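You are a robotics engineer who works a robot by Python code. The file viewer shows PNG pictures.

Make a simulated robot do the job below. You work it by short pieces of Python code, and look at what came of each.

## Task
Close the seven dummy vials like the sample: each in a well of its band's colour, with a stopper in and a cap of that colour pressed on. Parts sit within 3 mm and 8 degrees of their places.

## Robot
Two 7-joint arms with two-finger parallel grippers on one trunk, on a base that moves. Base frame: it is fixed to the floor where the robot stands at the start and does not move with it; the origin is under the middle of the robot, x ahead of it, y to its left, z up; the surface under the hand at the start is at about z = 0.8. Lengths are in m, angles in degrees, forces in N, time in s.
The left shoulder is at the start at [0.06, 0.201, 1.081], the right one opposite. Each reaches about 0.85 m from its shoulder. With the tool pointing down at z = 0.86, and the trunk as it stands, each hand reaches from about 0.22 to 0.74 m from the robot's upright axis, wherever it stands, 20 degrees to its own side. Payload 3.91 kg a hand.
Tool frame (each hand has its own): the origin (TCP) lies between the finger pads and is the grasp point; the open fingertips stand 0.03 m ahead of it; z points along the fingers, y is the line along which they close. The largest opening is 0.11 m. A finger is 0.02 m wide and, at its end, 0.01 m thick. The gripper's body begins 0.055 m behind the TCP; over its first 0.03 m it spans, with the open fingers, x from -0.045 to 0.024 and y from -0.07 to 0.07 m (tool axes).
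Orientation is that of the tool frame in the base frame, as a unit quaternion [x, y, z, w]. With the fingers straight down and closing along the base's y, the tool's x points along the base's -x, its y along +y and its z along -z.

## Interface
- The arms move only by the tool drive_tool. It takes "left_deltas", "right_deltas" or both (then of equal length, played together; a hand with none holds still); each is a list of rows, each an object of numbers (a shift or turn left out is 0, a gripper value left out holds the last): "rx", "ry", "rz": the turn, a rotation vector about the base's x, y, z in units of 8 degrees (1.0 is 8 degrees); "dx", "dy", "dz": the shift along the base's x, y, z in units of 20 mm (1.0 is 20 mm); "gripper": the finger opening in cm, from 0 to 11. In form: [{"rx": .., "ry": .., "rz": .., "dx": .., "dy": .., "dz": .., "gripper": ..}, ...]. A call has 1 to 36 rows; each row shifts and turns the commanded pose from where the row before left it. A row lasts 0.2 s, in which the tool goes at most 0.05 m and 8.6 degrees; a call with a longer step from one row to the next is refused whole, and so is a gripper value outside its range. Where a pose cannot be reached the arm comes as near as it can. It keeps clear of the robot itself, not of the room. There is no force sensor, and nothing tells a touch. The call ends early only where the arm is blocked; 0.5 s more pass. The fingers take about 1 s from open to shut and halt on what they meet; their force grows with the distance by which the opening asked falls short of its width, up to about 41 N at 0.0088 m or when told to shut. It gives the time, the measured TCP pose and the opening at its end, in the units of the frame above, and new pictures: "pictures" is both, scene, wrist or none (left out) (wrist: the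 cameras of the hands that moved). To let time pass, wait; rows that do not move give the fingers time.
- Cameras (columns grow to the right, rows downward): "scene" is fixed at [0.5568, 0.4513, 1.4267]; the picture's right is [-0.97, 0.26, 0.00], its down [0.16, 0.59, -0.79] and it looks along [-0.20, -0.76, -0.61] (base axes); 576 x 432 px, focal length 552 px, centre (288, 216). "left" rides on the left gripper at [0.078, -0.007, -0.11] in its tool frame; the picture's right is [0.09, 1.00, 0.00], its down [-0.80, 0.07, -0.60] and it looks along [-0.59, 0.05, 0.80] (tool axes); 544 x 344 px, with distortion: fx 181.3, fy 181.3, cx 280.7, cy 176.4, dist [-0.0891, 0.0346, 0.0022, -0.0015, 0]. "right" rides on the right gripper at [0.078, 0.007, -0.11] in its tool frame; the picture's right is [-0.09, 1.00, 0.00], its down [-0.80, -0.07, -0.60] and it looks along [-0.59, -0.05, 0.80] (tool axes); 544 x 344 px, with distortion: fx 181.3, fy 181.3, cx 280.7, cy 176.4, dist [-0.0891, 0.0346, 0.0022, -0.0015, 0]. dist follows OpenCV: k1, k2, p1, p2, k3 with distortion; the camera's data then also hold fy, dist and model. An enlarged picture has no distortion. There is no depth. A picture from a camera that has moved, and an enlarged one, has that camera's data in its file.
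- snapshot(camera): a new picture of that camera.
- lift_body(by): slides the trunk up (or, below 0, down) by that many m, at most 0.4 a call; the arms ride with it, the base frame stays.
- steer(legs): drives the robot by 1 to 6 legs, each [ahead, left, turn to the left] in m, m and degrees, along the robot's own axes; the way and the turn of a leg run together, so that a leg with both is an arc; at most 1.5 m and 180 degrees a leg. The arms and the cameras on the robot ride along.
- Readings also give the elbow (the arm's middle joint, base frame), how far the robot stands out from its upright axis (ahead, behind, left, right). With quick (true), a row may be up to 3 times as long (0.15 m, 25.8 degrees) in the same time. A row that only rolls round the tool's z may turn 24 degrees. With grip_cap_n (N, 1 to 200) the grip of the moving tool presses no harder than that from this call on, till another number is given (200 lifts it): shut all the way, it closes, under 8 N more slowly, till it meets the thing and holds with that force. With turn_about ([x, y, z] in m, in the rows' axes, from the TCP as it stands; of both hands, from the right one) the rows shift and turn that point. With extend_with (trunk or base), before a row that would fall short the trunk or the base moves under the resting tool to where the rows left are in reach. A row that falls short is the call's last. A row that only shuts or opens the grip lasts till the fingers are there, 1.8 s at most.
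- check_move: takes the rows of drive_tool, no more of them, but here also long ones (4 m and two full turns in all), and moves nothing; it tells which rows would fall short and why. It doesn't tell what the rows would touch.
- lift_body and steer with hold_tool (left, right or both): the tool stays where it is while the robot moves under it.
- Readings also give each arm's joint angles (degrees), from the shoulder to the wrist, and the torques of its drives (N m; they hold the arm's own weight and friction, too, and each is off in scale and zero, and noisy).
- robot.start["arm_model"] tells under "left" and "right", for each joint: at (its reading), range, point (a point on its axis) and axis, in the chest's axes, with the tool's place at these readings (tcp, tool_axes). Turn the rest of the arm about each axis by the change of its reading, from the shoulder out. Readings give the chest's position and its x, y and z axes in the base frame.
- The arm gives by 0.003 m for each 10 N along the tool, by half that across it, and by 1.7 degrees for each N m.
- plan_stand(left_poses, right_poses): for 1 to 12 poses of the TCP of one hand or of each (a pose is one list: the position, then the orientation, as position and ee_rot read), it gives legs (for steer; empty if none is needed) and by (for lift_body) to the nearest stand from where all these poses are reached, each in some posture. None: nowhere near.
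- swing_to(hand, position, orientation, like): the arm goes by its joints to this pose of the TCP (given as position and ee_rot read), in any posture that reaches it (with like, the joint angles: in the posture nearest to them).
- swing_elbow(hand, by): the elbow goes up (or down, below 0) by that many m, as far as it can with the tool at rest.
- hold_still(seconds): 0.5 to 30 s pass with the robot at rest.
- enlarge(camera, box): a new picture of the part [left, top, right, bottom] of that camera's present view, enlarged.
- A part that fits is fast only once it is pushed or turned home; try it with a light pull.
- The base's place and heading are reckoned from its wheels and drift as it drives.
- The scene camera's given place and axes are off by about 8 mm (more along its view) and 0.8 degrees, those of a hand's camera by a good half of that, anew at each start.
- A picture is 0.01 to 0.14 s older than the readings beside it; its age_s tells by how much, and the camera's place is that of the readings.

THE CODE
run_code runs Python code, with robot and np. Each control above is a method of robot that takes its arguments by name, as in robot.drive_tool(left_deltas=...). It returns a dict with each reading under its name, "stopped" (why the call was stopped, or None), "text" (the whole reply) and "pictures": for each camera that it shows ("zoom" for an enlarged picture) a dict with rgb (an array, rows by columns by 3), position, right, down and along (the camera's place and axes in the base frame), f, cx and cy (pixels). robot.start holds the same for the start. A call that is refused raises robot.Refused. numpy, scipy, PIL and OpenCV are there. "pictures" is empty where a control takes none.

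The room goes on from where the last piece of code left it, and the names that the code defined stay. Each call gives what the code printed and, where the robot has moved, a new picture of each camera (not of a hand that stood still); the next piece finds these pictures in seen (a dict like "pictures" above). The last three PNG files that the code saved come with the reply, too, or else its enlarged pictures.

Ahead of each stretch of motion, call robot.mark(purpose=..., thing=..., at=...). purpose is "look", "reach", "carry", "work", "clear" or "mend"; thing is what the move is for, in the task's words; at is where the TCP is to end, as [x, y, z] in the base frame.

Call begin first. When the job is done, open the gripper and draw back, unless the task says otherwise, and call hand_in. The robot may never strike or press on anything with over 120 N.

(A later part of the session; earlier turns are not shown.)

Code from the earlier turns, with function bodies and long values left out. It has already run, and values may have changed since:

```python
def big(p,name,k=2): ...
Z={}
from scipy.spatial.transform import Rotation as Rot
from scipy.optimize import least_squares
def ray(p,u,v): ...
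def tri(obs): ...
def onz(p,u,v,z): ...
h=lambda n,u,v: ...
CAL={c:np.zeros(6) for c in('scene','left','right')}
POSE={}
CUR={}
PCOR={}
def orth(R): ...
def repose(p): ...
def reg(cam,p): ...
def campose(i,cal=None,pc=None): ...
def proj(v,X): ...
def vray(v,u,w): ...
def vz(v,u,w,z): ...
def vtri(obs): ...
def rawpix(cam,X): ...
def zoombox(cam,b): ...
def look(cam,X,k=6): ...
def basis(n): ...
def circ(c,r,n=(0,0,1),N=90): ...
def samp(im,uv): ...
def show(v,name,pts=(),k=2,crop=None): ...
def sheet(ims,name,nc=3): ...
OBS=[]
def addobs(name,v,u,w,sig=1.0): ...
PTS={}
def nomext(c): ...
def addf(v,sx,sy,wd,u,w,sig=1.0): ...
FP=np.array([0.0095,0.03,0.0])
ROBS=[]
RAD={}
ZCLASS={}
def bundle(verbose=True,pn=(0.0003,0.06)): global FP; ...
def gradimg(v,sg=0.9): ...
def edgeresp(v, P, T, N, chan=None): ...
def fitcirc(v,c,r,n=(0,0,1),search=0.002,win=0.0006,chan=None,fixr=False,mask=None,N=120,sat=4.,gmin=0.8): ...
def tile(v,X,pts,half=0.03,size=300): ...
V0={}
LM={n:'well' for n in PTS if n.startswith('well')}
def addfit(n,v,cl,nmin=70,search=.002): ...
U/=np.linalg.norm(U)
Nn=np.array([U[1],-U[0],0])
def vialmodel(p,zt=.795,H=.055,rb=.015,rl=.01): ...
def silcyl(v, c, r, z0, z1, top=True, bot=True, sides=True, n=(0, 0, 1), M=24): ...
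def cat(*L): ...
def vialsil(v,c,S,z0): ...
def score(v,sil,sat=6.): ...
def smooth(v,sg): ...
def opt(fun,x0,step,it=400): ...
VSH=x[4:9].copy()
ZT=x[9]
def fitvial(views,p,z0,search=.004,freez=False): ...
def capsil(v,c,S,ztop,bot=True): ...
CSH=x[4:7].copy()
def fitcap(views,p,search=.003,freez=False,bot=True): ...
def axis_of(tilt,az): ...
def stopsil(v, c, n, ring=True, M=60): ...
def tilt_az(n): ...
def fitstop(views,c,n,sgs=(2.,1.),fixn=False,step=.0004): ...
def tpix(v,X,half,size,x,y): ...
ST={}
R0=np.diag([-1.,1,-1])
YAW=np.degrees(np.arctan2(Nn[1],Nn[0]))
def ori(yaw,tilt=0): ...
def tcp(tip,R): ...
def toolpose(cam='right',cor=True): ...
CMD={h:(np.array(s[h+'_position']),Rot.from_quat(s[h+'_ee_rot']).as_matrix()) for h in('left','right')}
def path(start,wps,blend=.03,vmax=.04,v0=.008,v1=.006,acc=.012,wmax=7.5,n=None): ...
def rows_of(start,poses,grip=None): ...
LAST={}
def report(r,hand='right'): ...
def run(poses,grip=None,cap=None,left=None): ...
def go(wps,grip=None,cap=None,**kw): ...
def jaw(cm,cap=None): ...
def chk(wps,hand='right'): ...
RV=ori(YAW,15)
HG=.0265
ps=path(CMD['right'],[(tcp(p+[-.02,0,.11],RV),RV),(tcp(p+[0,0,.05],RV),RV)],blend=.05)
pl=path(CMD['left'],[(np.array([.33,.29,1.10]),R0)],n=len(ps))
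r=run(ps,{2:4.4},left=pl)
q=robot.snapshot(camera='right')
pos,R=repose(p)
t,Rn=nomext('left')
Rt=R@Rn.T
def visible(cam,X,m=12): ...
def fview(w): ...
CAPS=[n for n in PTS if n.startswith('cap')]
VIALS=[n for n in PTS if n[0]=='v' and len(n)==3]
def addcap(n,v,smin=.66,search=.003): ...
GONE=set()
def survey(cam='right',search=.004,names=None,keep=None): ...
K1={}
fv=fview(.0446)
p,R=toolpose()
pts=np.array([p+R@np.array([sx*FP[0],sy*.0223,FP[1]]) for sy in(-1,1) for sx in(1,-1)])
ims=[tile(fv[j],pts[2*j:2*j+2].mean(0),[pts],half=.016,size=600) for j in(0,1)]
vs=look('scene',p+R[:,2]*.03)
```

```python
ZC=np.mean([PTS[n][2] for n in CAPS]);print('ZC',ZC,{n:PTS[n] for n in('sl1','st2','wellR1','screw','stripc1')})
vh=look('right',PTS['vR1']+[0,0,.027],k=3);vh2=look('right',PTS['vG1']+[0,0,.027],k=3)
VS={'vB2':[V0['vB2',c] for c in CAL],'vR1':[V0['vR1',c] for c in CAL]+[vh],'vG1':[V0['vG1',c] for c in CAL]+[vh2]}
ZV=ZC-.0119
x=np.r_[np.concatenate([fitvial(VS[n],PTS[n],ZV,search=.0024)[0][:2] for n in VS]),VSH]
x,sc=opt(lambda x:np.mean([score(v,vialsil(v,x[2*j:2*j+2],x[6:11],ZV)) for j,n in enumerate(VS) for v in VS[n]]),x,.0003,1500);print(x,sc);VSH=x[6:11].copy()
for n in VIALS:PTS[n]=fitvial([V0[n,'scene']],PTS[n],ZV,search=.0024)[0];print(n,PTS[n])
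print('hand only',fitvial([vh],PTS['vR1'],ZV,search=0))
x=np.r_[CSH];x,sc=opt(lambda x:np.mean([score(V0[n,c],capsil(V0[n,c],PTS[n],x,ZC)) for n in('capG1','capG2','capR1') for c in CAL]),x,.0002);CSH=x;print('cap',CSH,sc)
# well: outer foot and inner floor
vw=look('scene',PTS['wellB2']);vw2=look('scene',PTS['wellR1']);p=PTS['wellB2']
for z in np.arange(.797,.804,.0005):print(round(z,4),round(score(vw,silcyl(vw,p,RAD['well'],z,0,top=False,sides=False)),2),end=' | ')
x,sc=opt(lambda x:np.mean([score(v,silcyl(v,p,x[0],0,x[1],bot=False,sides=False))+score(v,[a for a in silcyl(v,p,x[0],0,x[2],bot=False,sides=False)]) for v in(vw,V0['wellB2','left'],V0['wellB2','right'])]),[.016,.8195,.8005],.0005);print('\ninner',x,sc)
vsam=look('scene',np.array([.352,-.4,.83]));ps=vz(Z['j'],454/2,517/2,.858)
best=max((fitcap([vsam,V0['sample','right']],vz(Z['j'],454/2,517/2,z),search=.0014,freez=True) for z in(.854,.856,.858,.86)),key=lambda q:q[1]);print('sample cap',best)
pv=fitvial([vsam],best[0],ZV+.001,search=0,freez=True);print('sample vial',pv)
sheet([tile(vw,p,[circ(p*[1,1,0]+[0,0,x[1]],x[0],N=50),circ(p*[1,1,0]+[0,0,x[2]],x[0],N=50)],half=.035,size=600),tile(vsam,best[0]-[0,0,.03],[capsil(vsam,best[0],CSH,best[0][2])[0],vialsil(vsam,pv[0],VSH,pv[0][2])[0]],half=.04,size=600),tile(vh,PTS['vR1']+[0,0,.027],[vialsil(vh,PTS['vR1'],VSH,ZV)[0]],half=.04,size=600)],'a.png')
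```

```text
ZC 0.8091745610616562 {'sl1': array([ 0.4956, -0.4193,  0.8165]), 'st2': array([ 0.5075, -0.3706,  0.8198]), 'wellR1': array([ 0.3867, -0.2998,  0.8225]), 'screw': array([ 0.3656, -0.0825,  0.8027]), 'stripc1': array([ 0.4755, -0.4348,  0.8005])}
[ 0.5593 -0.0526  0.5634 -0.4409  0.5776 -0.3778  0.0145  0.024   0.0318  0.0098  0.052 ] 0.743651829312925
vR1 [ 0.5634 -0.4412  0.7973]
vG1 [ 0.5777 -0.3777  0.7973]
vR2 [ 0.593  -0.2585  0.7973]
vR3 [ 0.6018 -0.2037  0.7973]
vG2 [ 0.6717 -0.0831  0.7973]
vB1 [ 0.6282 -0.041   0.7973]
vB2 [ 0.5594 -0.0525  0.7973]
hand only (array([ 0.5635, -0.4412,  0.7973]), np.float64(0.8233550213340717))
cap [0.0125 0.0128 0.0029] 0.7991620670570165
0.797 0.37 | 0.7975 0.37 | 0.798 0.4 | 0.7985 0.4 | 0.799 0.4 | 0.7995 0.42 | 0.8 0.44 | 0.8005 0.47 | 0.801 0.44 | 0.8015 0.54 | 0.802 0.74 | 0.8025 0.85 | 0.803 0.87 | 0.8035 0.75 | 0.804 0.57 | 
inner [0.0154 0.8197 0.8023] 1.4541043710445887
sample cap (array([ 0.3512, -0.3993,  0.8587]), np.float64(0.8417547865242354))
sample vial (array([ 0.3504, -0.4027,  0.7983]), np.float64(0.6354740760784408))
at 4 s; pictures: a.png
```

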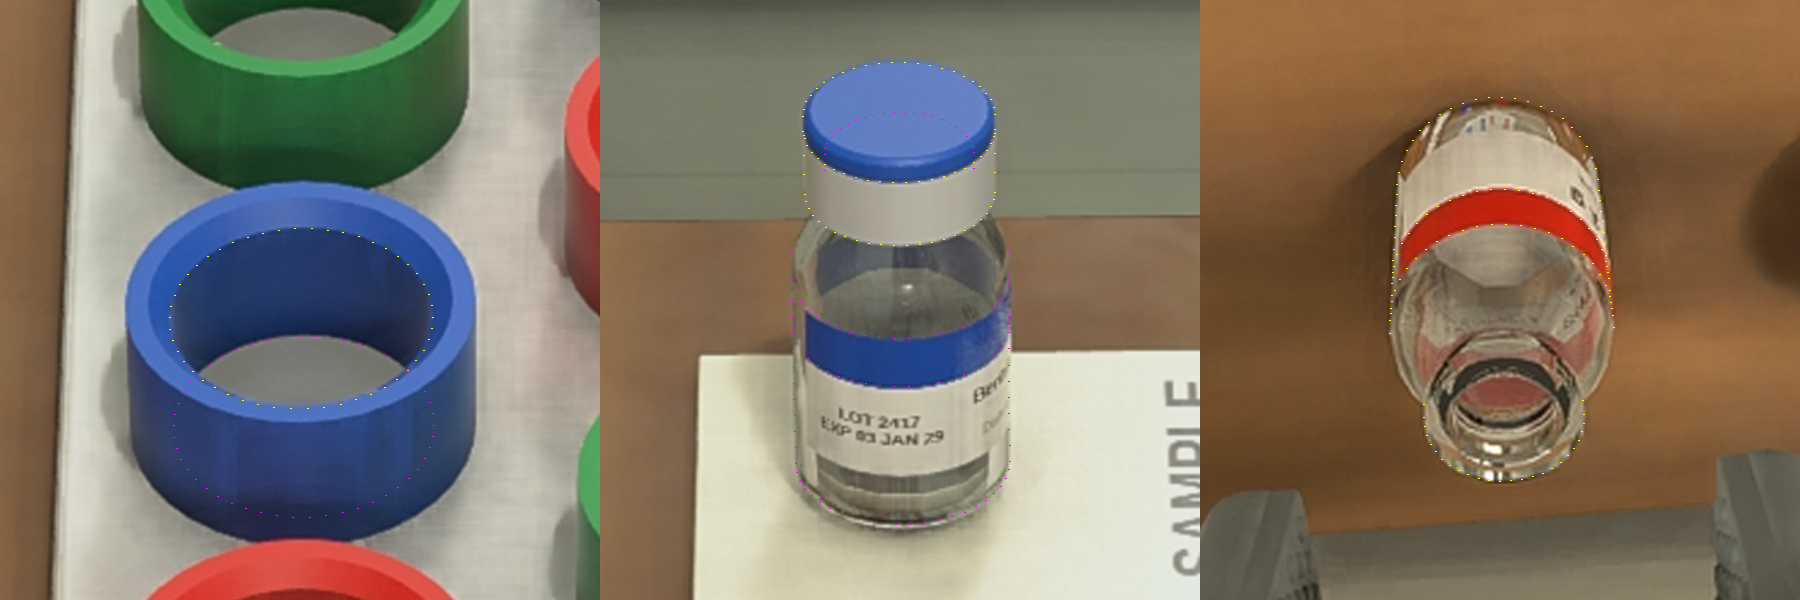

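```python
LOG=[]
def pnp(cam='right',verbose=True,pn=(.0012,.15)):
    i=CUR[cam];ob=[o for o in OBS if o[1]==i];rb=[o for o in ROBS if o[1]==i]
    def res(x):
        o,R=campose(i,None,{i:x});r=[]
        for n,_,a,b,sg in ob:
            q=(PTS[n]-o)@R;r+=[(q[0]/q[2]-a)/sg,(q[1]/q[2]-b)/sg]
        r+=[(RAD[k]/np.linalg.norm(PTS[n]-o)/ra-1)/sg for n,_,k,ra,sg in rb]
        return np.r_[r,x/np.r_[[pn[0]]*3,[np.radians(pn[1])]*3]]
    so=least_squares(res,np.zeros(6),loss='soft_l1',f_scale=2,x_scale=1e-3);PCOR[i]=so.x
    p,R=toolpose(cam);cp,cR=CMD[cam];p0=toolpose(cam,False)[0]
    LOG.append(dict(id=i,cmd=cp,cR=cR,true=p,R=R,cam=p0,read=np.array(LAST[cam+'_position']),n=len(ob)))
    if verbose:print('   seen',len(ob),'rms',so.fun[:-6].std().round(2) if ob else '','true-cmd',((p-cp)*1000).round(1),np.degrees(Rot.from_matrix(R@cR.T).as_rotvec()).round(2),'true-cam',((p-p0)*1000).round(1),'true-read',((p-LOG[-1]['read'])*1000).round(1))
    return p,R
def locate(keep=None,names=None):
    survey(keep=keep,names=names);return pnp()
def tipnow():
    p,R=toolpose();return p+.03*R[:,2]
pnp()
OFF=toolpose()[0]-CMD['right'][0]
g=PTS['vR1']+[0,0,HG]
go([(tcp(g,RV)-OFF,RV)])
locate()
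print('tip-target',(tipnow()-g)*1000)
vh=look('right',PTS['vR1']+[0,0,.027],k=2.5);vs=look('scene',PTS['vR1']+[0,0,.027])
print(fitvial([vh],PTS['vR1'],ZV,search=.0016))
sheet([show(vh,None,[tipnow()],k=2),show(vs,None,k=1)],'a.png',nc=2)
```

```text
seen 5 rms 0.16 true-cmd [-1.8  2.1 -0.1] [-0.29 -0.06  0.11] true-cam [ 0.1 -0.4 -0.3] true-read [-1.7 -0.3 -2.6]
t 4.8 stop None tcp [ 0.5557 -0.4381  0.8544] err mm [-2.   3.4  1.6] read [-2.   1.8  3.8] deg [-0.24 -0.01  0.16] w 0.0446
   q [23.3, 45.9, -5.0, 80.2, -20.2, 31.5, 0.2] tq [-5.97, -17.64, 1.38, -4.97, -0.03, -0.32, 0.01] chest [0.0016, -0.0004, 1.0802] [-0.0036, -0.0027, 0.1]
   seen 4 rms 0.12 true-cmd [-2.2  1.6  1.8] [-0.29  0.02  0.1 ] true-cam [-0.2 -1.8  0.3] true-read [-0.2 -0.2 -1.9]
tip-target [-0.3592 -0.7029  1.9308]
(array([ 0.5638, -0.4413,  0.7973]), np.float64(0.802314236248254))
at 5 s; pictures: scene, right
```

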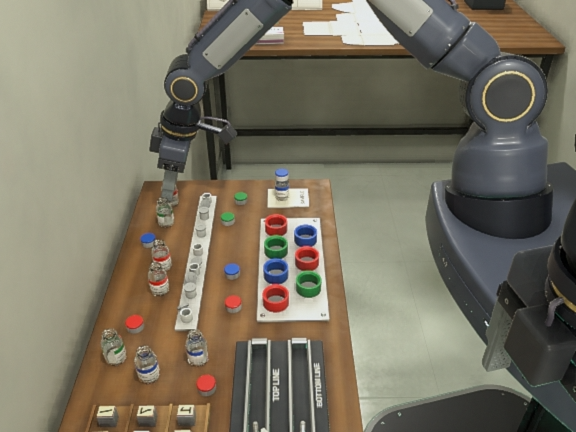

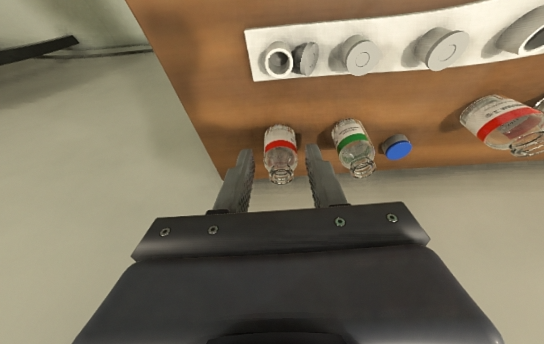

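```python
def pic(items,name='a.png',size=600,nc=3): sheet([tile(v,X,pts,half=hf,size=size) for v,X,pts,hf in items],name,nc=min(nc,len(items)))
jaw(0,cap=15)
locate()
vh=look('right',PTS['vR1']+[0,0,.027],k=2.5);vs=look('scene',PTS['vR1']+[0,0,.027])
pv,sc=fitvial([vh],PTS['vR1'],ZV,search=.0016);print(pv,sc,'tip-vial',(tipnow()-pv)*1000)
pic([(vh,pv+[0,0,.027],[vialsil(vh,pv,VSH,ZV)[0],tipnow()],.04),(vs,pv+[0,0,.027],[vialsil(vs,pv,VSH,ZV)[0]],.05)])
```

```text
t 6.8 stop None tcp [ 0.5563 -0.4392  0.8551] err mm [-1.4  2.2  2.2] read [-1.5  1.9  4.2] deg [-0.22  0.29  0.04] w 0.0277
   q [23.3, 46.0, -4.9, 79.8, -20.1, 32.0, 0.1] tq [-5.27, -16.7, 1.62, -4.37, 0.06, -0.16, -0.05] chest [0.0014, -0.0002, 1.0802] [-0.0036, -0.0027, 0.1]
   seen 4 rms 0.16 true-cmd [-1.7  1.7  2.4] [-0.26  0.29  0.1 ] true-cam [-0.4 -0.5  0.1] true-read [-0.2 -0.1 -1.8]
[ 0.5637 -0.442   0.7973] 0.7926190484226934 tip-vial [-0.3035  0.3335 28.9101]
at 7 s; pictures: scene, right, a.png
```

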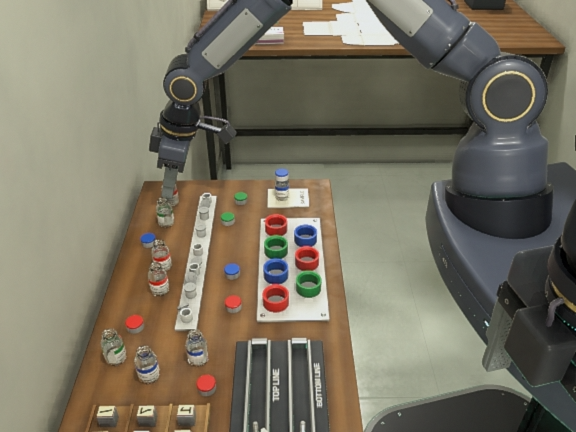

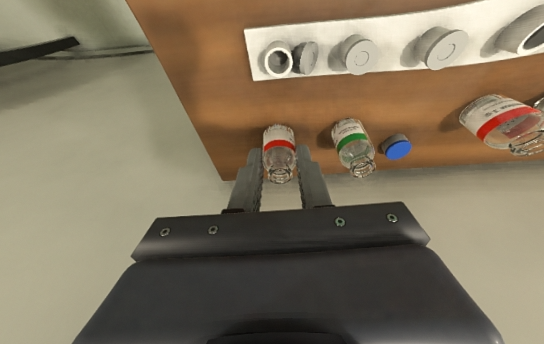

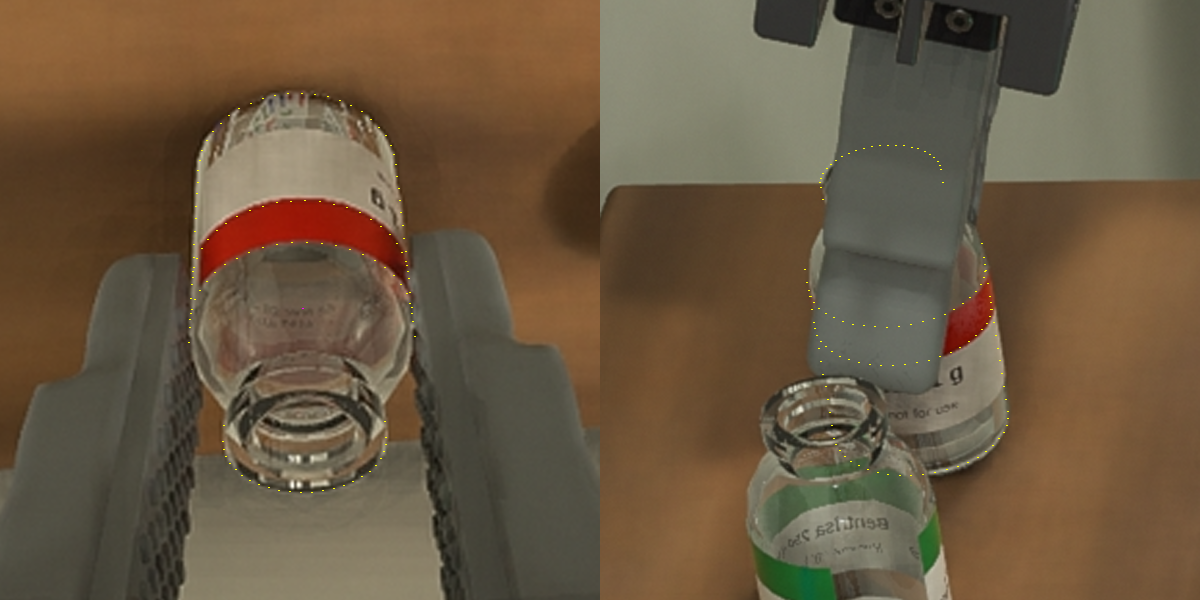

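```python
def fl(a):return [round(float(x),4) for x in a]
def offs(): return toolpose()[0]-CMD['right'][0]
def hold(X):
    p,R=toolpose();return R.T@(X-p)
def held(q):
    p,R=toolpose();return p+R@q
ZW=lambda:np.mean([PTS[n][2] for n in LM if LM[n]=='well'])
def welltgt(n):return np.r_[PTS[n][:2],ZW()-.0200+.0009]
def carry_vial(well,lift,thing):
    global HQ
    tg=welltgt(well);p0=CMD['right'][0];o=offs()*.5
    end=tg-RV@HQ-o
    robot.mark(purpose='carry',thing=thing,at=fl(end))
    go([(np.r_[p0[:2],p0[2]+lift],RV),(np.r_[end[:2],p0[2]+lift],RV),(end+[0,0,.027],RV)],blend=.03)
    locate()
    X=held(HQ);vh=look('right',X+[0,0,.02],k=2.5);vs=look('scene',X+[0,0,.015])
    Y,sc=fitvial([vh,vs],X,X[2],search=0,freez=True)
    print('vial seen-pred',((Y-X)*1000).round(1),round(sc,2),'vial-well',((Y-tg)*1000).round(1))
    wc=circ(PTS[well],RAD['well'],N=50)
    pic([(v,X+[0,0,.015],[vialsil(v,Y,VSH,Y[2])[0],wc],.05) for v in(vh,vs)])
    return Y
HQ=hold(pv)
Y=carry_vial('wellR1',.055,'red vial into a red well')
```

```text
t 9.5 stop None tcp [ 0.3776 -0.2967  0.8884] err mm [-1.9  1.9  1.4] read [-1.4  0.8  2.9] deg [-0.15  0.29  0.06] w 0.0277
   q [-10.3, 25.9, -30.2, 129.3, -38.5, 9.1, 33.2] tq [-4.33, -9.11, 0.84, -3.4, 0.08, -0.13, -0.07] chest [0.0011, 0.0001, 1.0802] [-0.0036, -0.0027, 0.1]
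   seen 15 rms 0.52 true-cmd [-2.   2.   1.2] [-0.18  0.24  0.05] true-cam [-0.1  0.1 -0.2] true-read [-0.6  1.2 -1.6]
vial seen-pred [-0.5  0.1  0.2] 0.71 vial-well [-1.9  1.1 27.2]
at 9 s; pictures: scene, right, a.png
```

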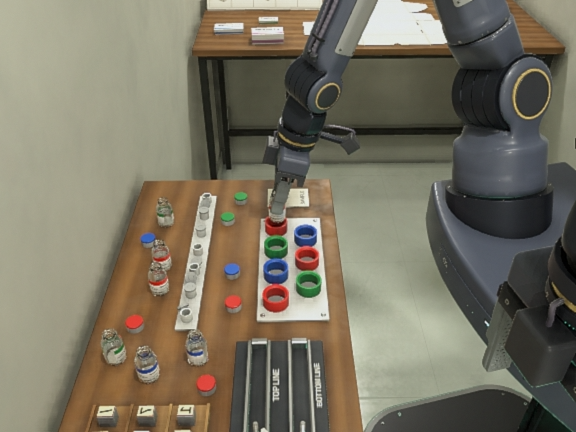

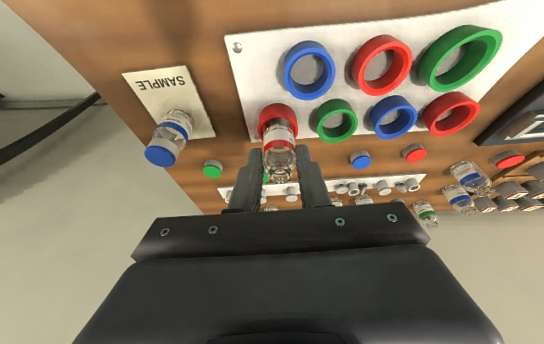

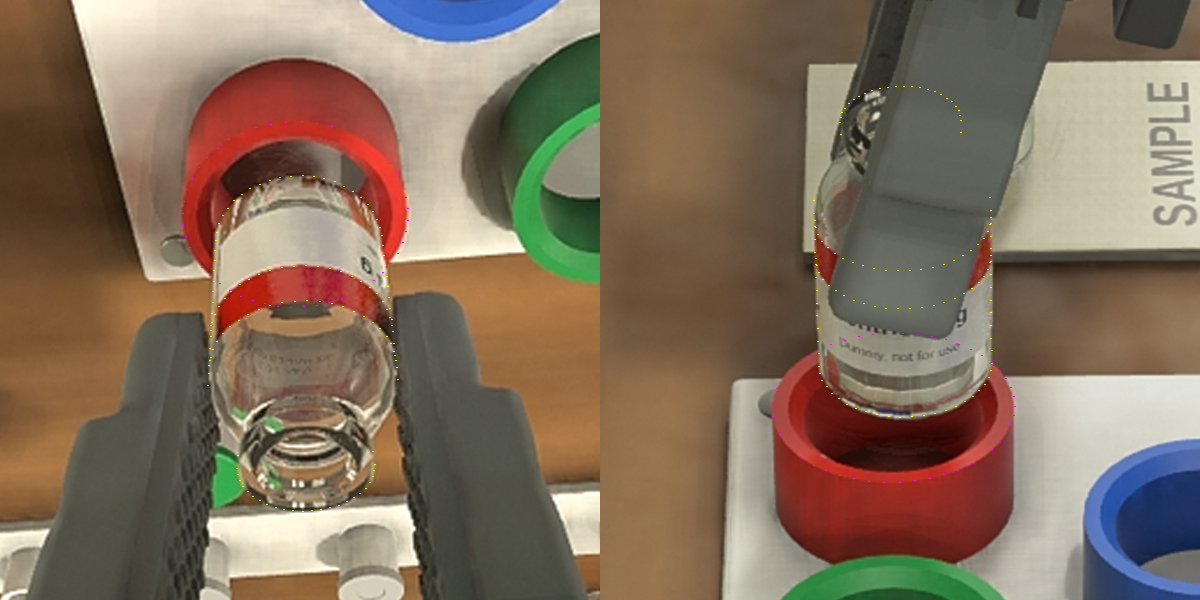

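```python
def rebundle(verbose=True):
    global ZC,ZV
    bundle(verbose,pn=(.0007,.08));ZC=np.mean([PTS[n][2] for n in CAPS]);ZV=ZC-.0119
    print('ZC',round(ZC,4),'ZW',round(ZW(),4),'pitch',np.linalg.norm(PTS['sl7']-PTS['sl1'])/6,np.linalg.norm(PTS['wellR3']-PTS['wellR1'])/3)
HQ=hold(Y)
rebundle()
def seat_vial(well):
    tg=welltgt(well);d=tg-held(HQ);p0,R=CMD['right'];print('move',(d*1000).round(1))
    go([(p0+d*[1,1,0]+[0,0,-.004],R),(p0+d+[0,0,.0002],R)],blend=.004,vmax=.009,v0=.004,v1=.004)
    locate();X=held(HQ);print('vial-well',((X-tg)*1000).round(1))
    vh=look('right',X+[0,0,.02],k=2.5);vs=look('scene',X+[0,0,.025])
    pic([(v,X+[0,0,.025],[vialsil(v,X,VSH,X[2])[0]],.05) for v in(vh,vs)])
seat_vial('wellR1')
```

```text
scene [  0.2775   0.5714 -10.1778] [ 0.2199 -0.4502 -0.1685] sd [1.37 1.03 1.51] [0.043 0.076 0.08 ]
left [ 0.1447 -0.7097 -4.6732] [ 0.1876  0.1891 -0.1365] sd [0.34 0.46 0.91] [0.112 0.1   0.083]
right [-0.6821 -3.0507  1.5773] [-0.1206  0.6396  0.1771] sd [0.28 0.41 0.87] [0.085 0.085 0.065]
FP [ 9.4036 30.0277 -0.0931] rms 0.26 finger [ 0.  -0.2 -0.2 -0.7 -0.1 -0.4  0.1  1.1 -0.1  0.6 -0.   0.5  0.4  0.1 -0.2 -1.1] rad 0.43 {'well': np.float64(20.46), 'sl': np.float64(8.63), 'st': np.float64(9.48)}
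bad []
pcor {3: array([ 0.14, -0.18,  0.37, -0.02,  0.02, -0.02]), 5: array([-1.11,  0.45,  0.12,  0.  , -0.06,  0.01]), 6: array([-0.12, -0.04, -0.19, -0.  ,  0.03, -0.04]), 7: array([ 0.34, -0.2 ,  0.03, -0.02, -0.02, -0.  ])}
ZC 0.8092 ZW 0.8224 pitch 0.05003753769951397 0.06003997316736412
move [  1.9  -1.1 -27.3]
t 10.7 stop None tcp [ 0.3795 -0.2956  0.8613] err mm [-2.   4.2  1.3] read [-1.6  1.7  2. ] deg [-0.14  0.36  0.06] w 0.0277
   q [-10.1, 32.5, -32.4, 128.8, -38.4, 2.6, 34.1] tq [-4.91, -10.25, 0.15, -2.57, 0.07, -0.1, -0.03] chest [0.0012, 0.0001, 1.0802] [-0.0036, -0.0027, 0.1]
   seen 11 rms 0.3 true-cmd [-2.2  3.   1.2] [-0.18  0.33  0.08] true-cam [-0.2 -1.1 -0.2] true-read [-0.5  1.3 -0.9]
vial-well [-0.3  0.8  0.1]
at 11 s; pictures: scene, right, a.png
```

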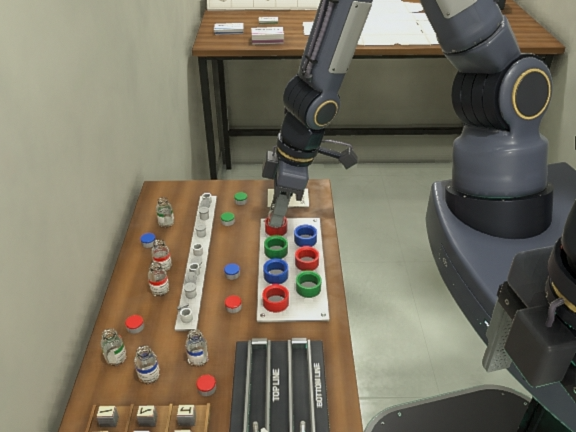

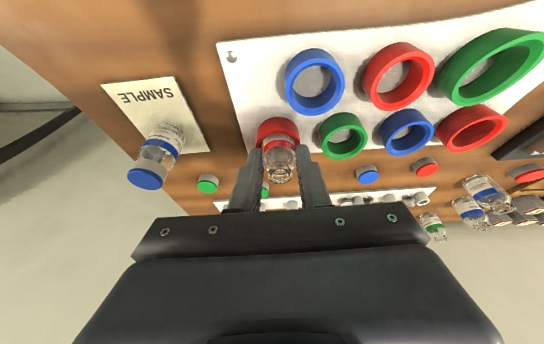

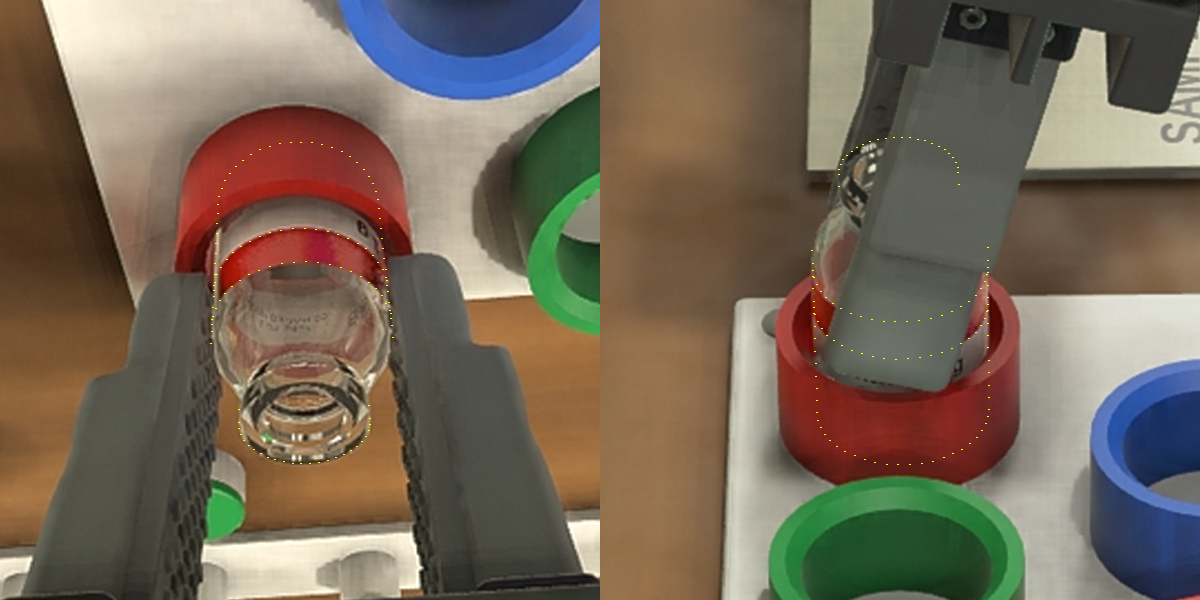

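```python
OFF=np.array([-.002,.0022,.0014])
def release(cm,thing,up=.05):
    robot.mark(purpose='clear',thing=thing,at=fl(CMD['right'][0]+[0,0,up]))
    run([CMD['right']],{0:cm})
def reach_vial(n,tilt,thing,zsafe=.882):
    global RV
    RV=ori(YAW,tilt);p0,Rn=CMD['right']
    PTS[n]=fitvial([V0[n,'scene']],PTS[n],ZV,search=.0016)[0]
    g=tcp(PTS[n]+[0,0,HG+.001],RV)-OFF
    robot.mark(purpose='reach',thing=thing,at=fl(g))
    go([(np.r_[p0[:2],zsafe+.03],Rn),(np.r_[g[:2],zsafe+.03],RV),(g,RV)],blend=.022)
    locate()
    vh=look('right',PTS[n]+[0,0,.027],k=2.5)
    pv,sc=fitvial([vh],PTS[n],ZV,search=.0016);d=tipnow()-pv;print('vial',pv,round(sc,2),'tip-vial N,U,z',np.round([d@Nn*1000,d@U*1000,d[2]*1000],1))
    pic([(vh,pv+[0,0,.027],[vialsil(vh,pv,VSH,ZV)[0],tipnow()],.04)])
    return d
def grip_vial(n):
    global HQ
    jaw(0,cap=15);locate()
    vh=look('right',PTS[n]+[0,0,.027],k=2.5)
    pv,sc=fitvial([vh],PTS[n],ZV,search=.0024);HQ=hold(pv);print('held',HQ*1000,round(sc,2))
    assert .025<LAST['right_width']<.030 and sc>.6
release(4.2,'red vial')
d=reach_vial('vR3',5,'red vial')
```

```text
t 11.4 stop None tcp [ 0.3797 -0.2957  0.8619] err mm [-1.8  4.1  1.9] read [-1.4  2.4  2.8] deg [-0.28  0.02  0.14] w 0.0421
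   q [-10.8, 32.6, -33.0, 129.1, -38.3, 2.2, 34.3] tq [-3.89, -10.03, 0.42, -2.83, 0.01, -0.14, -0.05] chest [0.0012, 0.0001, 1.0802] [-0.0036, -0.0027, 0.1]
t 14.3 stop None tcp [ 0.5991 -0.202   0.8557] err mm [-2.2  3.1  2.5] read [-1.4  2.   2.3] deg [-0.36  0.02 -0.09] w 0.0421
   q [-4.1, 57.3, -7.7, 73.5, -20.8, 46.3, 27.1] tq [-7.72, -17.67, 1.27, -5.04, -0.03, -0.1, 0.02] chest [0.0014, 0.0011, 1.0812] [-0.0036, -0.0027, 0.1]
   seen 8 rms 0.36 true-cmd [-2.1  3.   2.2] [-0.21  0.07 -0.08] true-cam [ 0.  -0.1 -0.3] true-read [-0.8  0.9 -0. ]
vial [ 0.6017 -0.2033  0.7973] 0.82 tip-vial N,U,z [-0.1  0.4 28.3]
at 14 s; pictures: scene, right, a.png
```

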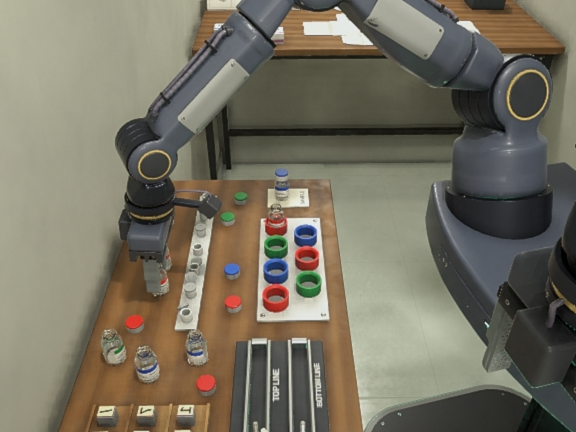

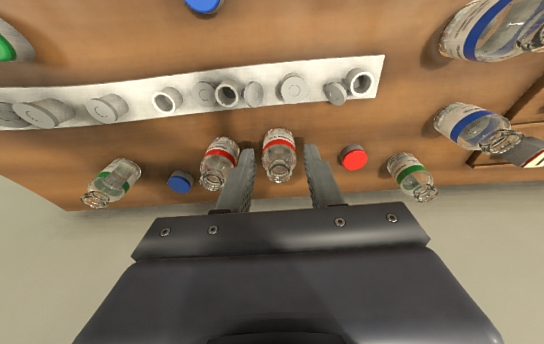

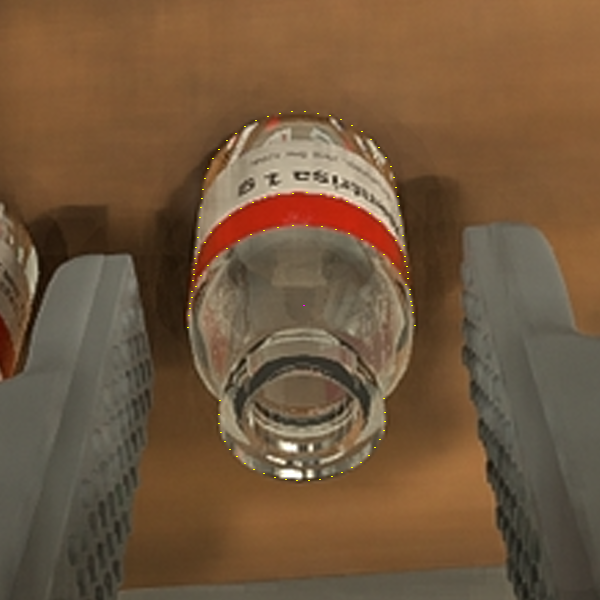

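```python
SV={n:[V0[n,'scene']] for n in ST}
def snapstoppers():
    for n in ST:
        if n not in GONE and visible('right',ST[n][0]):SV[n].append(look('right',ST[n][0]+[0,0,.001]))
snapstoppers()
def carry_vial(well,lift,thing,via=[]):
    global HQ
    tg=welltgt(well);p0=CMD['right'][0]
    end=tg-RV@HQ-OFF
    robot.mark(purpose='carry',thing=thing,at=fl(end))
    go([(np.r_[p0[:2],p0[2]+lift],RV)]+[(np.r_[v,p0[2]+lift],RV) for v in via]+[(np.r_[end[:2],p0[2]+lift],RV),(end+[0,0,.026],RV)],blend=.025)
    locate()
    X=held(HQ);vh=look('right',X+[0,0,.02],k=2.5);vs=look('scene',X+[0,0,.015])
    Y,sc=fitvial([vh,vs],X,X[2],search=0,freez=True)
    print('vial seen-pred',((Y-X)*1000).round(1),round(sc,2),'vial-well',((Y-tg)*1000).round(1))
    assert np.linalg.norm(Y-X)<.002 and sc>.55
    HQ=hold(Y);return Y
OFF=np.array([-.002,.0026,.0015])
grip_vial('vR3')
Y=carry_vial('wellR3',.055,'red vial into a red well')
seat_vial('wellR3')
```

```text
t 16.1 stop None tcp [ 0.5995 -0.2019  0.855 ] err mm [-1.8  3.2  1.8] read [-1.3  1.6  2.1] deg [ 0.11 -0.12 -0.1 ] w 0.028
   q [-3.9, 57.2, -7.6, 73.6, -20.7, 46.1, 27.0] tq [-7.03, -18.43, 1.7, -5.11, 0.09, -0.1, -0.07] chest [0.0014, 0.001, 1.0811] [-0.0036, -0.0027, 0.1]
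   seen 8 rms 0.39 true-cmd [-2.1  2.6  2. ] [ 0.04 -0.02 -0.1 ] true-cam [-0.3 -0.6  0.2] true-read [-0.8  1.  -0. ]
held [ 1.9744 -0.2139 58.0526] 0.82
t 19.2 stop None tcp [ 0.4256 -0.1244  0.8866] err mm [-2.9  1.9  0.8] read [-1.   1.2  1.7] deg [ 0.05 -0.03 -0.13] w 0.028
   q [-24.4, 40.4, -14.5, 113.4, -25.7, 29.5, 48.9] tq [-4.8, -11.67, 1.04, -4.24, -0.02, -0.06, -0.05] chest [0.001, 0.0013, 1.0812] [-0.0036, -0.0027, 0.1]
   seen 10 rms 0.37 true-cmd [-1.8  1.7  0.6] [ 0.05 -0.04 -0.11] true-cam [ 1.  -0.2 -0.2] true-read [-0.8  0.5 -1.1]
vial seen-pred [-0.2 -0.   0.2] 0.68 vial-well [ 0.  -0.9 25.4]
move [ -0.    0.9 -25.4]
t 20.4 stop None tcp [ 0.4255 -0.1227  0.8611] err mm [-2.9  2.7  0.5] read [-1.5  1.6  2.2] deg [-0.01  0.04 -0.08] w 0.028
   q [-24.2, 44.5, -15.5, 113.3, -26.3, 25.5, 50.0] tq [-5.9, -12.03, 0.97, -3.87, 0.01, -0.29, 0.02] chest [0.0009, 0.0013, 1.0812] [-0.0036, -0.0027, 0.1]
   seen 9 rms 0.28 true-cmd [-1.8  2.5  1.1] [-0.05 -0.   -0.13] true-cam [ 1.2 -0.1  0.6] true-read [-0.2  1.  -1.2]
vial-well [0.  0.8 0.7]
at 20 s; pictures: scene, right, a.png
```

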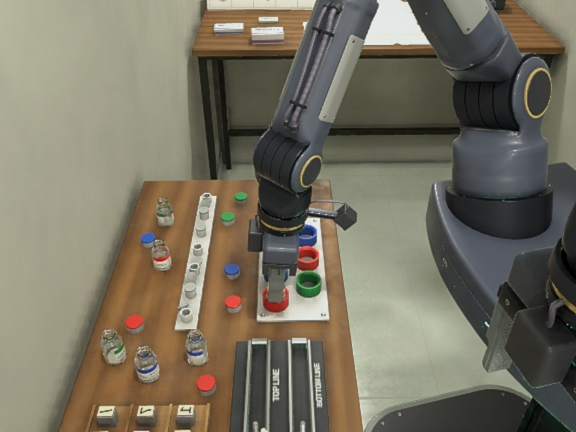

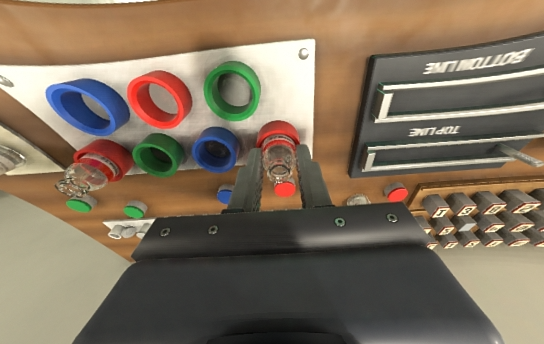

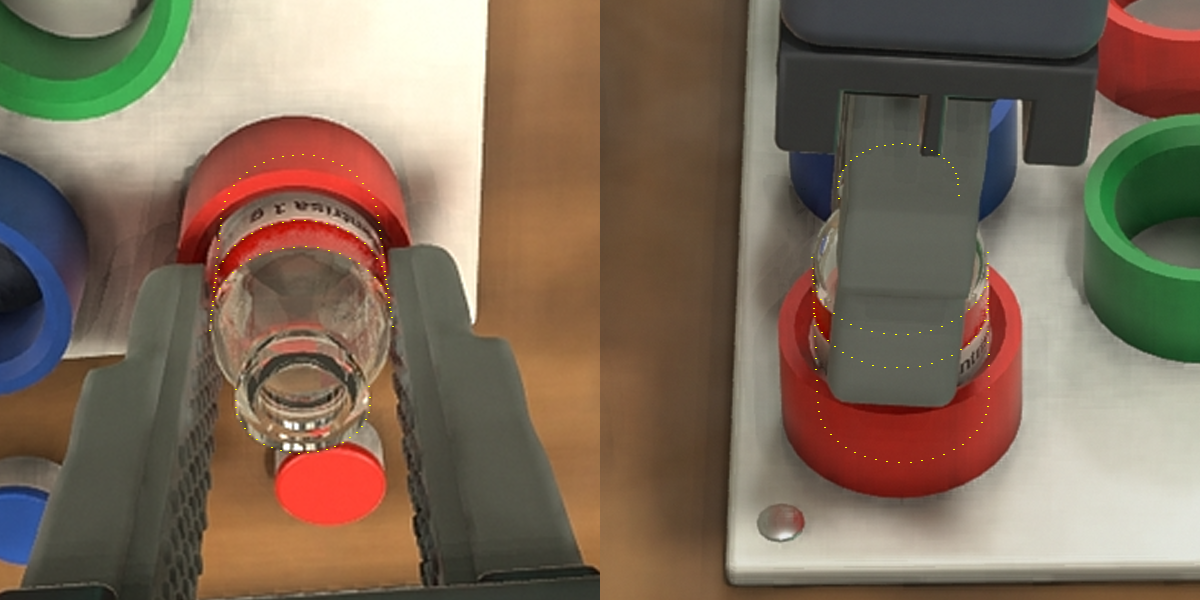

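```python
release(4.2,'red vial')
d=reach_vial('vB2',5,'blue vial')
snapstoppers()
```

```text
t 21.2 stop None tcp [ 0.4258 -0.1223  0.8621] err mm [-2.6  3.1  1.4] read [-1.   1.9  2.2] deg [-0.04  0.02 -0.24] w 0.042
   q [-24.2, 44.5, -15.5, 113.1, -26.2, 25.6, 49.9] tq [-5.1, -12.91, 0.68, -3.32, -0.05, -0.1, -0.05] chest [0.001, 0.0014, 1.0812] [-0.0036, -0.0027, 0.1]
t 23.6 stop None tcp [ 0.5561 -0.051   0.8549] err mm [-2.5  3.1  1.7] read [-0.2  2.8  1.9] deg [-0.15  0.13 -0.18] w 0.042
   q [-21.2, 61.2, -8.6, 78.7, -20.9, 43.9, 45.5] tq [-6.84, -17.87, 1.02, -4.88, -0.05, -0.09, 0.0] chest [0.0018, 0.0007, 1.0814] [-0.0036, -0.0027, 0.1]
   seen 8 rms 0.33 true-cmd [-1.8  2.7  0.8] [-0.1   0.14 -0.12] true-cam [ 0.7 -0.4 -0.9] true-read [-1.6 -0.1 -1. ]
vial [ 0.5591 -0.0521  0.7973] 0.74 tip-vial N,U,z [ 0.2  0.  26.8]
at 24 s; pictures: scene, right, a.png
```

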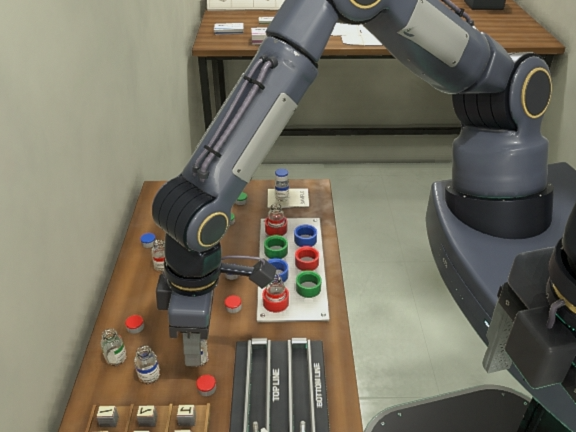

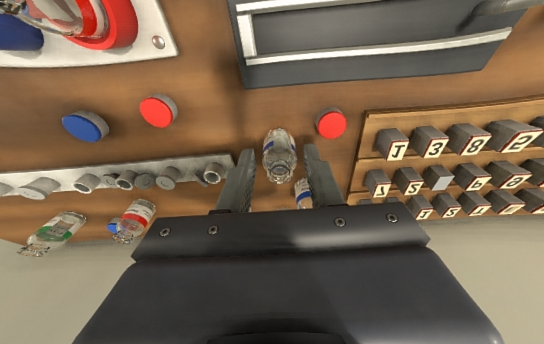

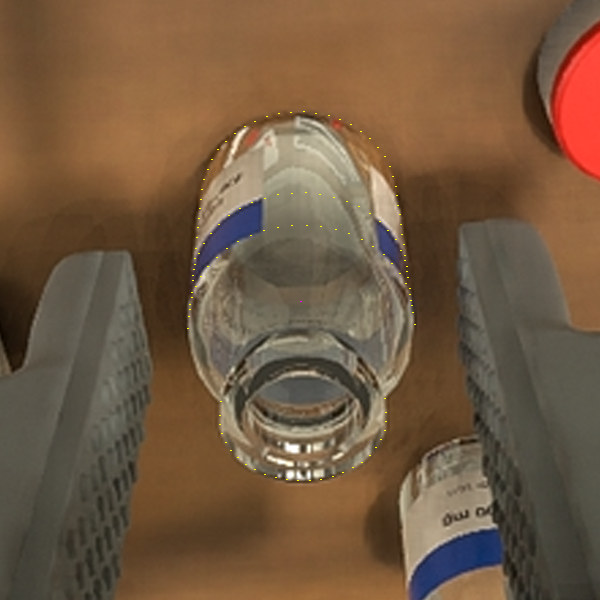

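```python
OFF=np.array([-.002,.0027,.0012])
def put_vial(well,lift,thing):
    tg=welltgt(well);p0=CMD['right'][0];end=tg-RV@HQ-OFF
    robot.mark(purpose='carry',thing=thing,at=fl(end))
    a=path(CMD['right'],[(np.r_[p0[:2],p0[2]+lift],RV),(np.r_[end[:2],p0[2]+lift],RV),(end+[0,0,.027],RV)],blend=.022,v1=.008)
    b=path(a[-1],[(end,RV)],vmax=.007,v0=.005,v1=.004)
    run(a+b);locate();X=held(HQ)
    vh=look('right',X+[0,0,.02],k=2.5);vs=look('scene',X+[0,0,.025])
    print('vial-well',((X-tg)*1000).round(1),'fit',round(score(vh,vialsil(vh,X,VSH,X[2])),2))
    pic([(v,X+[0,0,.025],[vialsil(v,X,VSH,X[2])[0]],.05) for v in(vh,vs)],size=500)
grip_vial('vB2')
put_vial('wellB2',.075,'blue vial into a blue well')
```

```text
t 25.5 stop None tcp [ 0.5565 -0.0507  0.855 ] err mm [-2.1  3.4  1.8] read [0.2 3.2 1.9] deg [-0.18  0.02 -0.17] w 0.0278
   q [-21.3, 61.2, -8.6, 78.7, -20.9, 43.8, 45.6] tq [-7.23, -17.21, 0.99, -5.3, -0.03, -0.01, 0.02] chest [0.0017, 0.0005, 1.0813] [-0.0036, -0.0027, 0.1]
   seen 8 rms 0.35 true-cmd [-1.3  3.1  0.9] [-0.09  0.01 -0.12] true-cam [ 0.8 -0.3 -1. ] true-read [-1.5 -0.1 -1. ]
held [ 2.1678 -0.2532 56.7748] 0.69
t 29.0 stop None tcp [ 0.412  -0.1813  0.8604] err mm [-2.6  3.4  1.6] read [-1.6  2.3  2.5] deg [-0.22  0.04 -0.18] w 0.0278
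   q [-17.2, 40.1, -17.6, 118.0, -28.7, 22.1, 43.5] tq [-4.2, -11.72, 0.82, -3.42, 0.05, 0.11, -0.07] chest [0.001, 0.001, 1.0814] [-0.0036, -0.0027, 0.1]
   seen 10 rms 0.44 true-cmd [-2.3  2.7  1.1] [-0.23  0.01 -0.13] true-cam [ 0.3 -0.7 -0.5] true-read [-0.7  0.4 -1.5]
vial-well [-0.3 -0.2 -0.1] fit 0.58
at 29 s; pictures: scene, right, a.png
```

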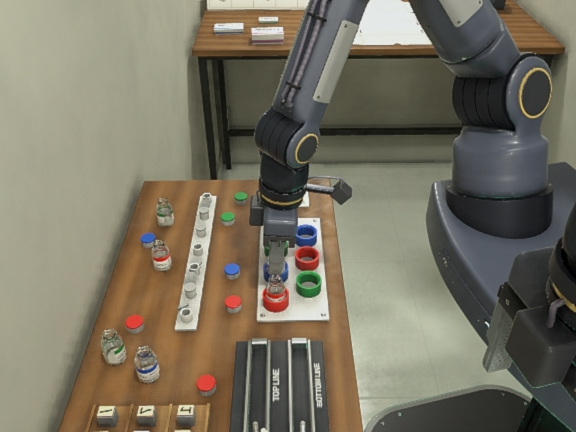

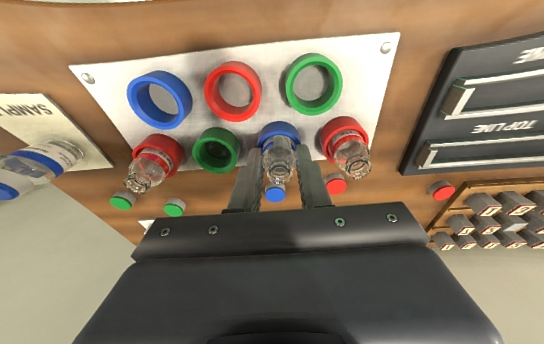

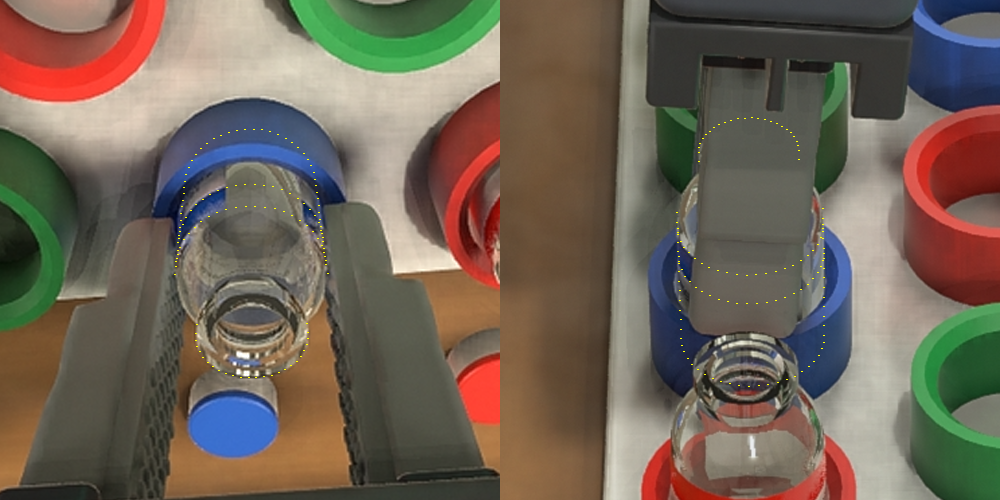

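```python
release(4.2,'blue vial')
d=reach_vial('vG2',15,'green vial')
snapstoppers()
```

```text
t 29.7 stop None tcp [ 0.4115 -0.1804  0.8596] err mm [-3.1  4.3  0.7] read [-2.   2.7  1.7] deg [-0.22 -0.01 -0.17] w 0.0417
   q [-17.3, 40.3, -17.6, 118.0, -28.7, 22.1, 43.6] tq [-4.76, -11.77, 0.83, -3.03, 0.02, -0.05, -0.04] chest [0.0011, 0.0009, 1.0813] [-0.0036, -0.0027, 0.1]
t 32.8 stop None tcp [ 0.6634 -0.0818  0.8532] err mm [-2.6  1.6  0.7] read [-1.3  1.9  1.7] deg [-0.29  0.12  0.2 ] w 0.0417
   q [-16.5, 69.7, -10.1, 58.3, -23.7, 45.3, 40.4] tq [-7.35, -19.43, 0.99, -6.25, -0.08, -0.2, -0.06] chest [0.0017, 0.0, 1.0816] [-0.0036, -0.0027, 0.1]
   seen 3 rms 0.24 true-cmd [-2.   2.3  1. ] [-0.25  0.1   0.21] true-cam [0.6 0.6 0.3] true-read [-0.7  0.4 -0.7]
vial [ 0.6718 -0.0827  0.7973] 0.82 tip-vial N,U,z [-0.2 -0.5 27.2]
at 33 s; pictures: scene, right, a.png
```

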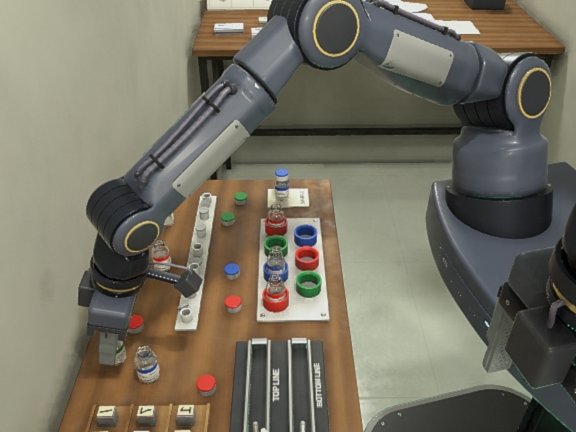

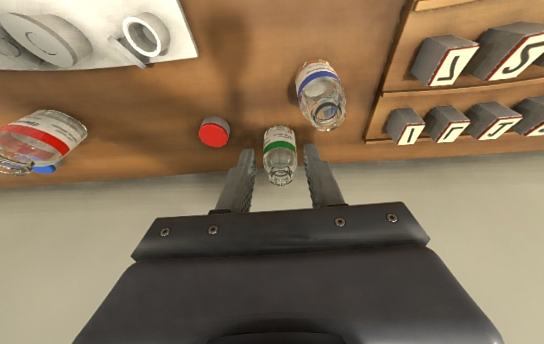

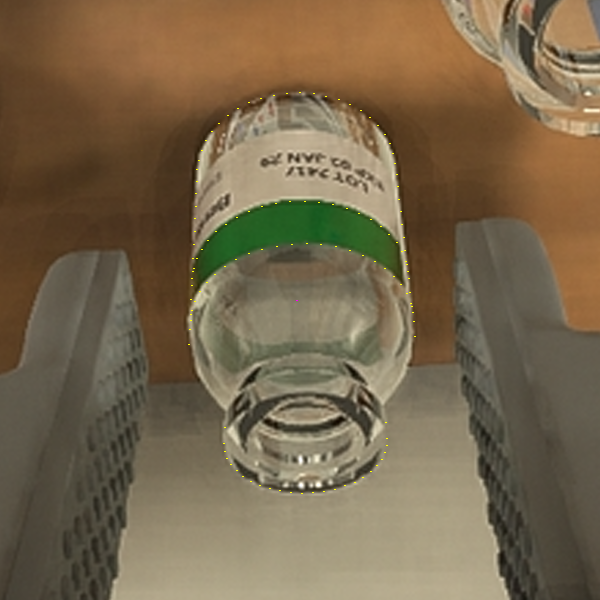

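```python
grip_vial('vG2')
put_vial('wellG1',.075,'green vial into a green well')
```

```text
t 34.7 stop None tcp [ 0.6631 -0.0811  0.8554] err mm [-2.9  2.4  2.8] read [-2.2  1.   2.8] deg [-0.3   0.03  0.15] w 0.028
   q [-16.6, 69.6, -10.2, 58.6, -23.7, 45.0, 40.5] tq [-7.19, -19.44, 0.93, -6.27, -0.04, -0.17, -0.06] chest [0.0016, 0.0001, 1.0816] [-0.0036, -0.0027, 0.1]
   seen 3 rms 0.45 true-cmd [-2.7  2.8  1.5] [-0.19 -0.13  0.22] true-cam [ 0.2  0.5 -1.3] true-read [-0.4  1.8 -1.2]
held [ 7.0424 -0.2806 56.9532] 0.79
t 38.7 stop None tcp [ 0.3928 -0.239   0.8604] err mm [-2.6  2.8  1.4] read [-1.4  1.7  2.3] deg [-0.18  0.03  0.05] w 0.028
   q [-23.0, 38.2, -34.8, 128.5, -42.3, 2.4, 50.5] tq [-4.95, -9.16, -0.37, -2.62, 0.04, -0.2, 0.0] chest [0.0013, 0.0005, 1.082] [-0.0036, -0.0027, 0.1]
   seen 11 rms 0.46 true-cmd [-2.4  2.3  1.2] [-0.19  0.03  0.12] true-cam [ 0.2 -0.5 -0.3] true-read [-1.   0.6 -1.2]
vial-well [-0.4 -0.5 -0. ] fit 0.63
at 39 s; pictures: scene, right, a.png
```

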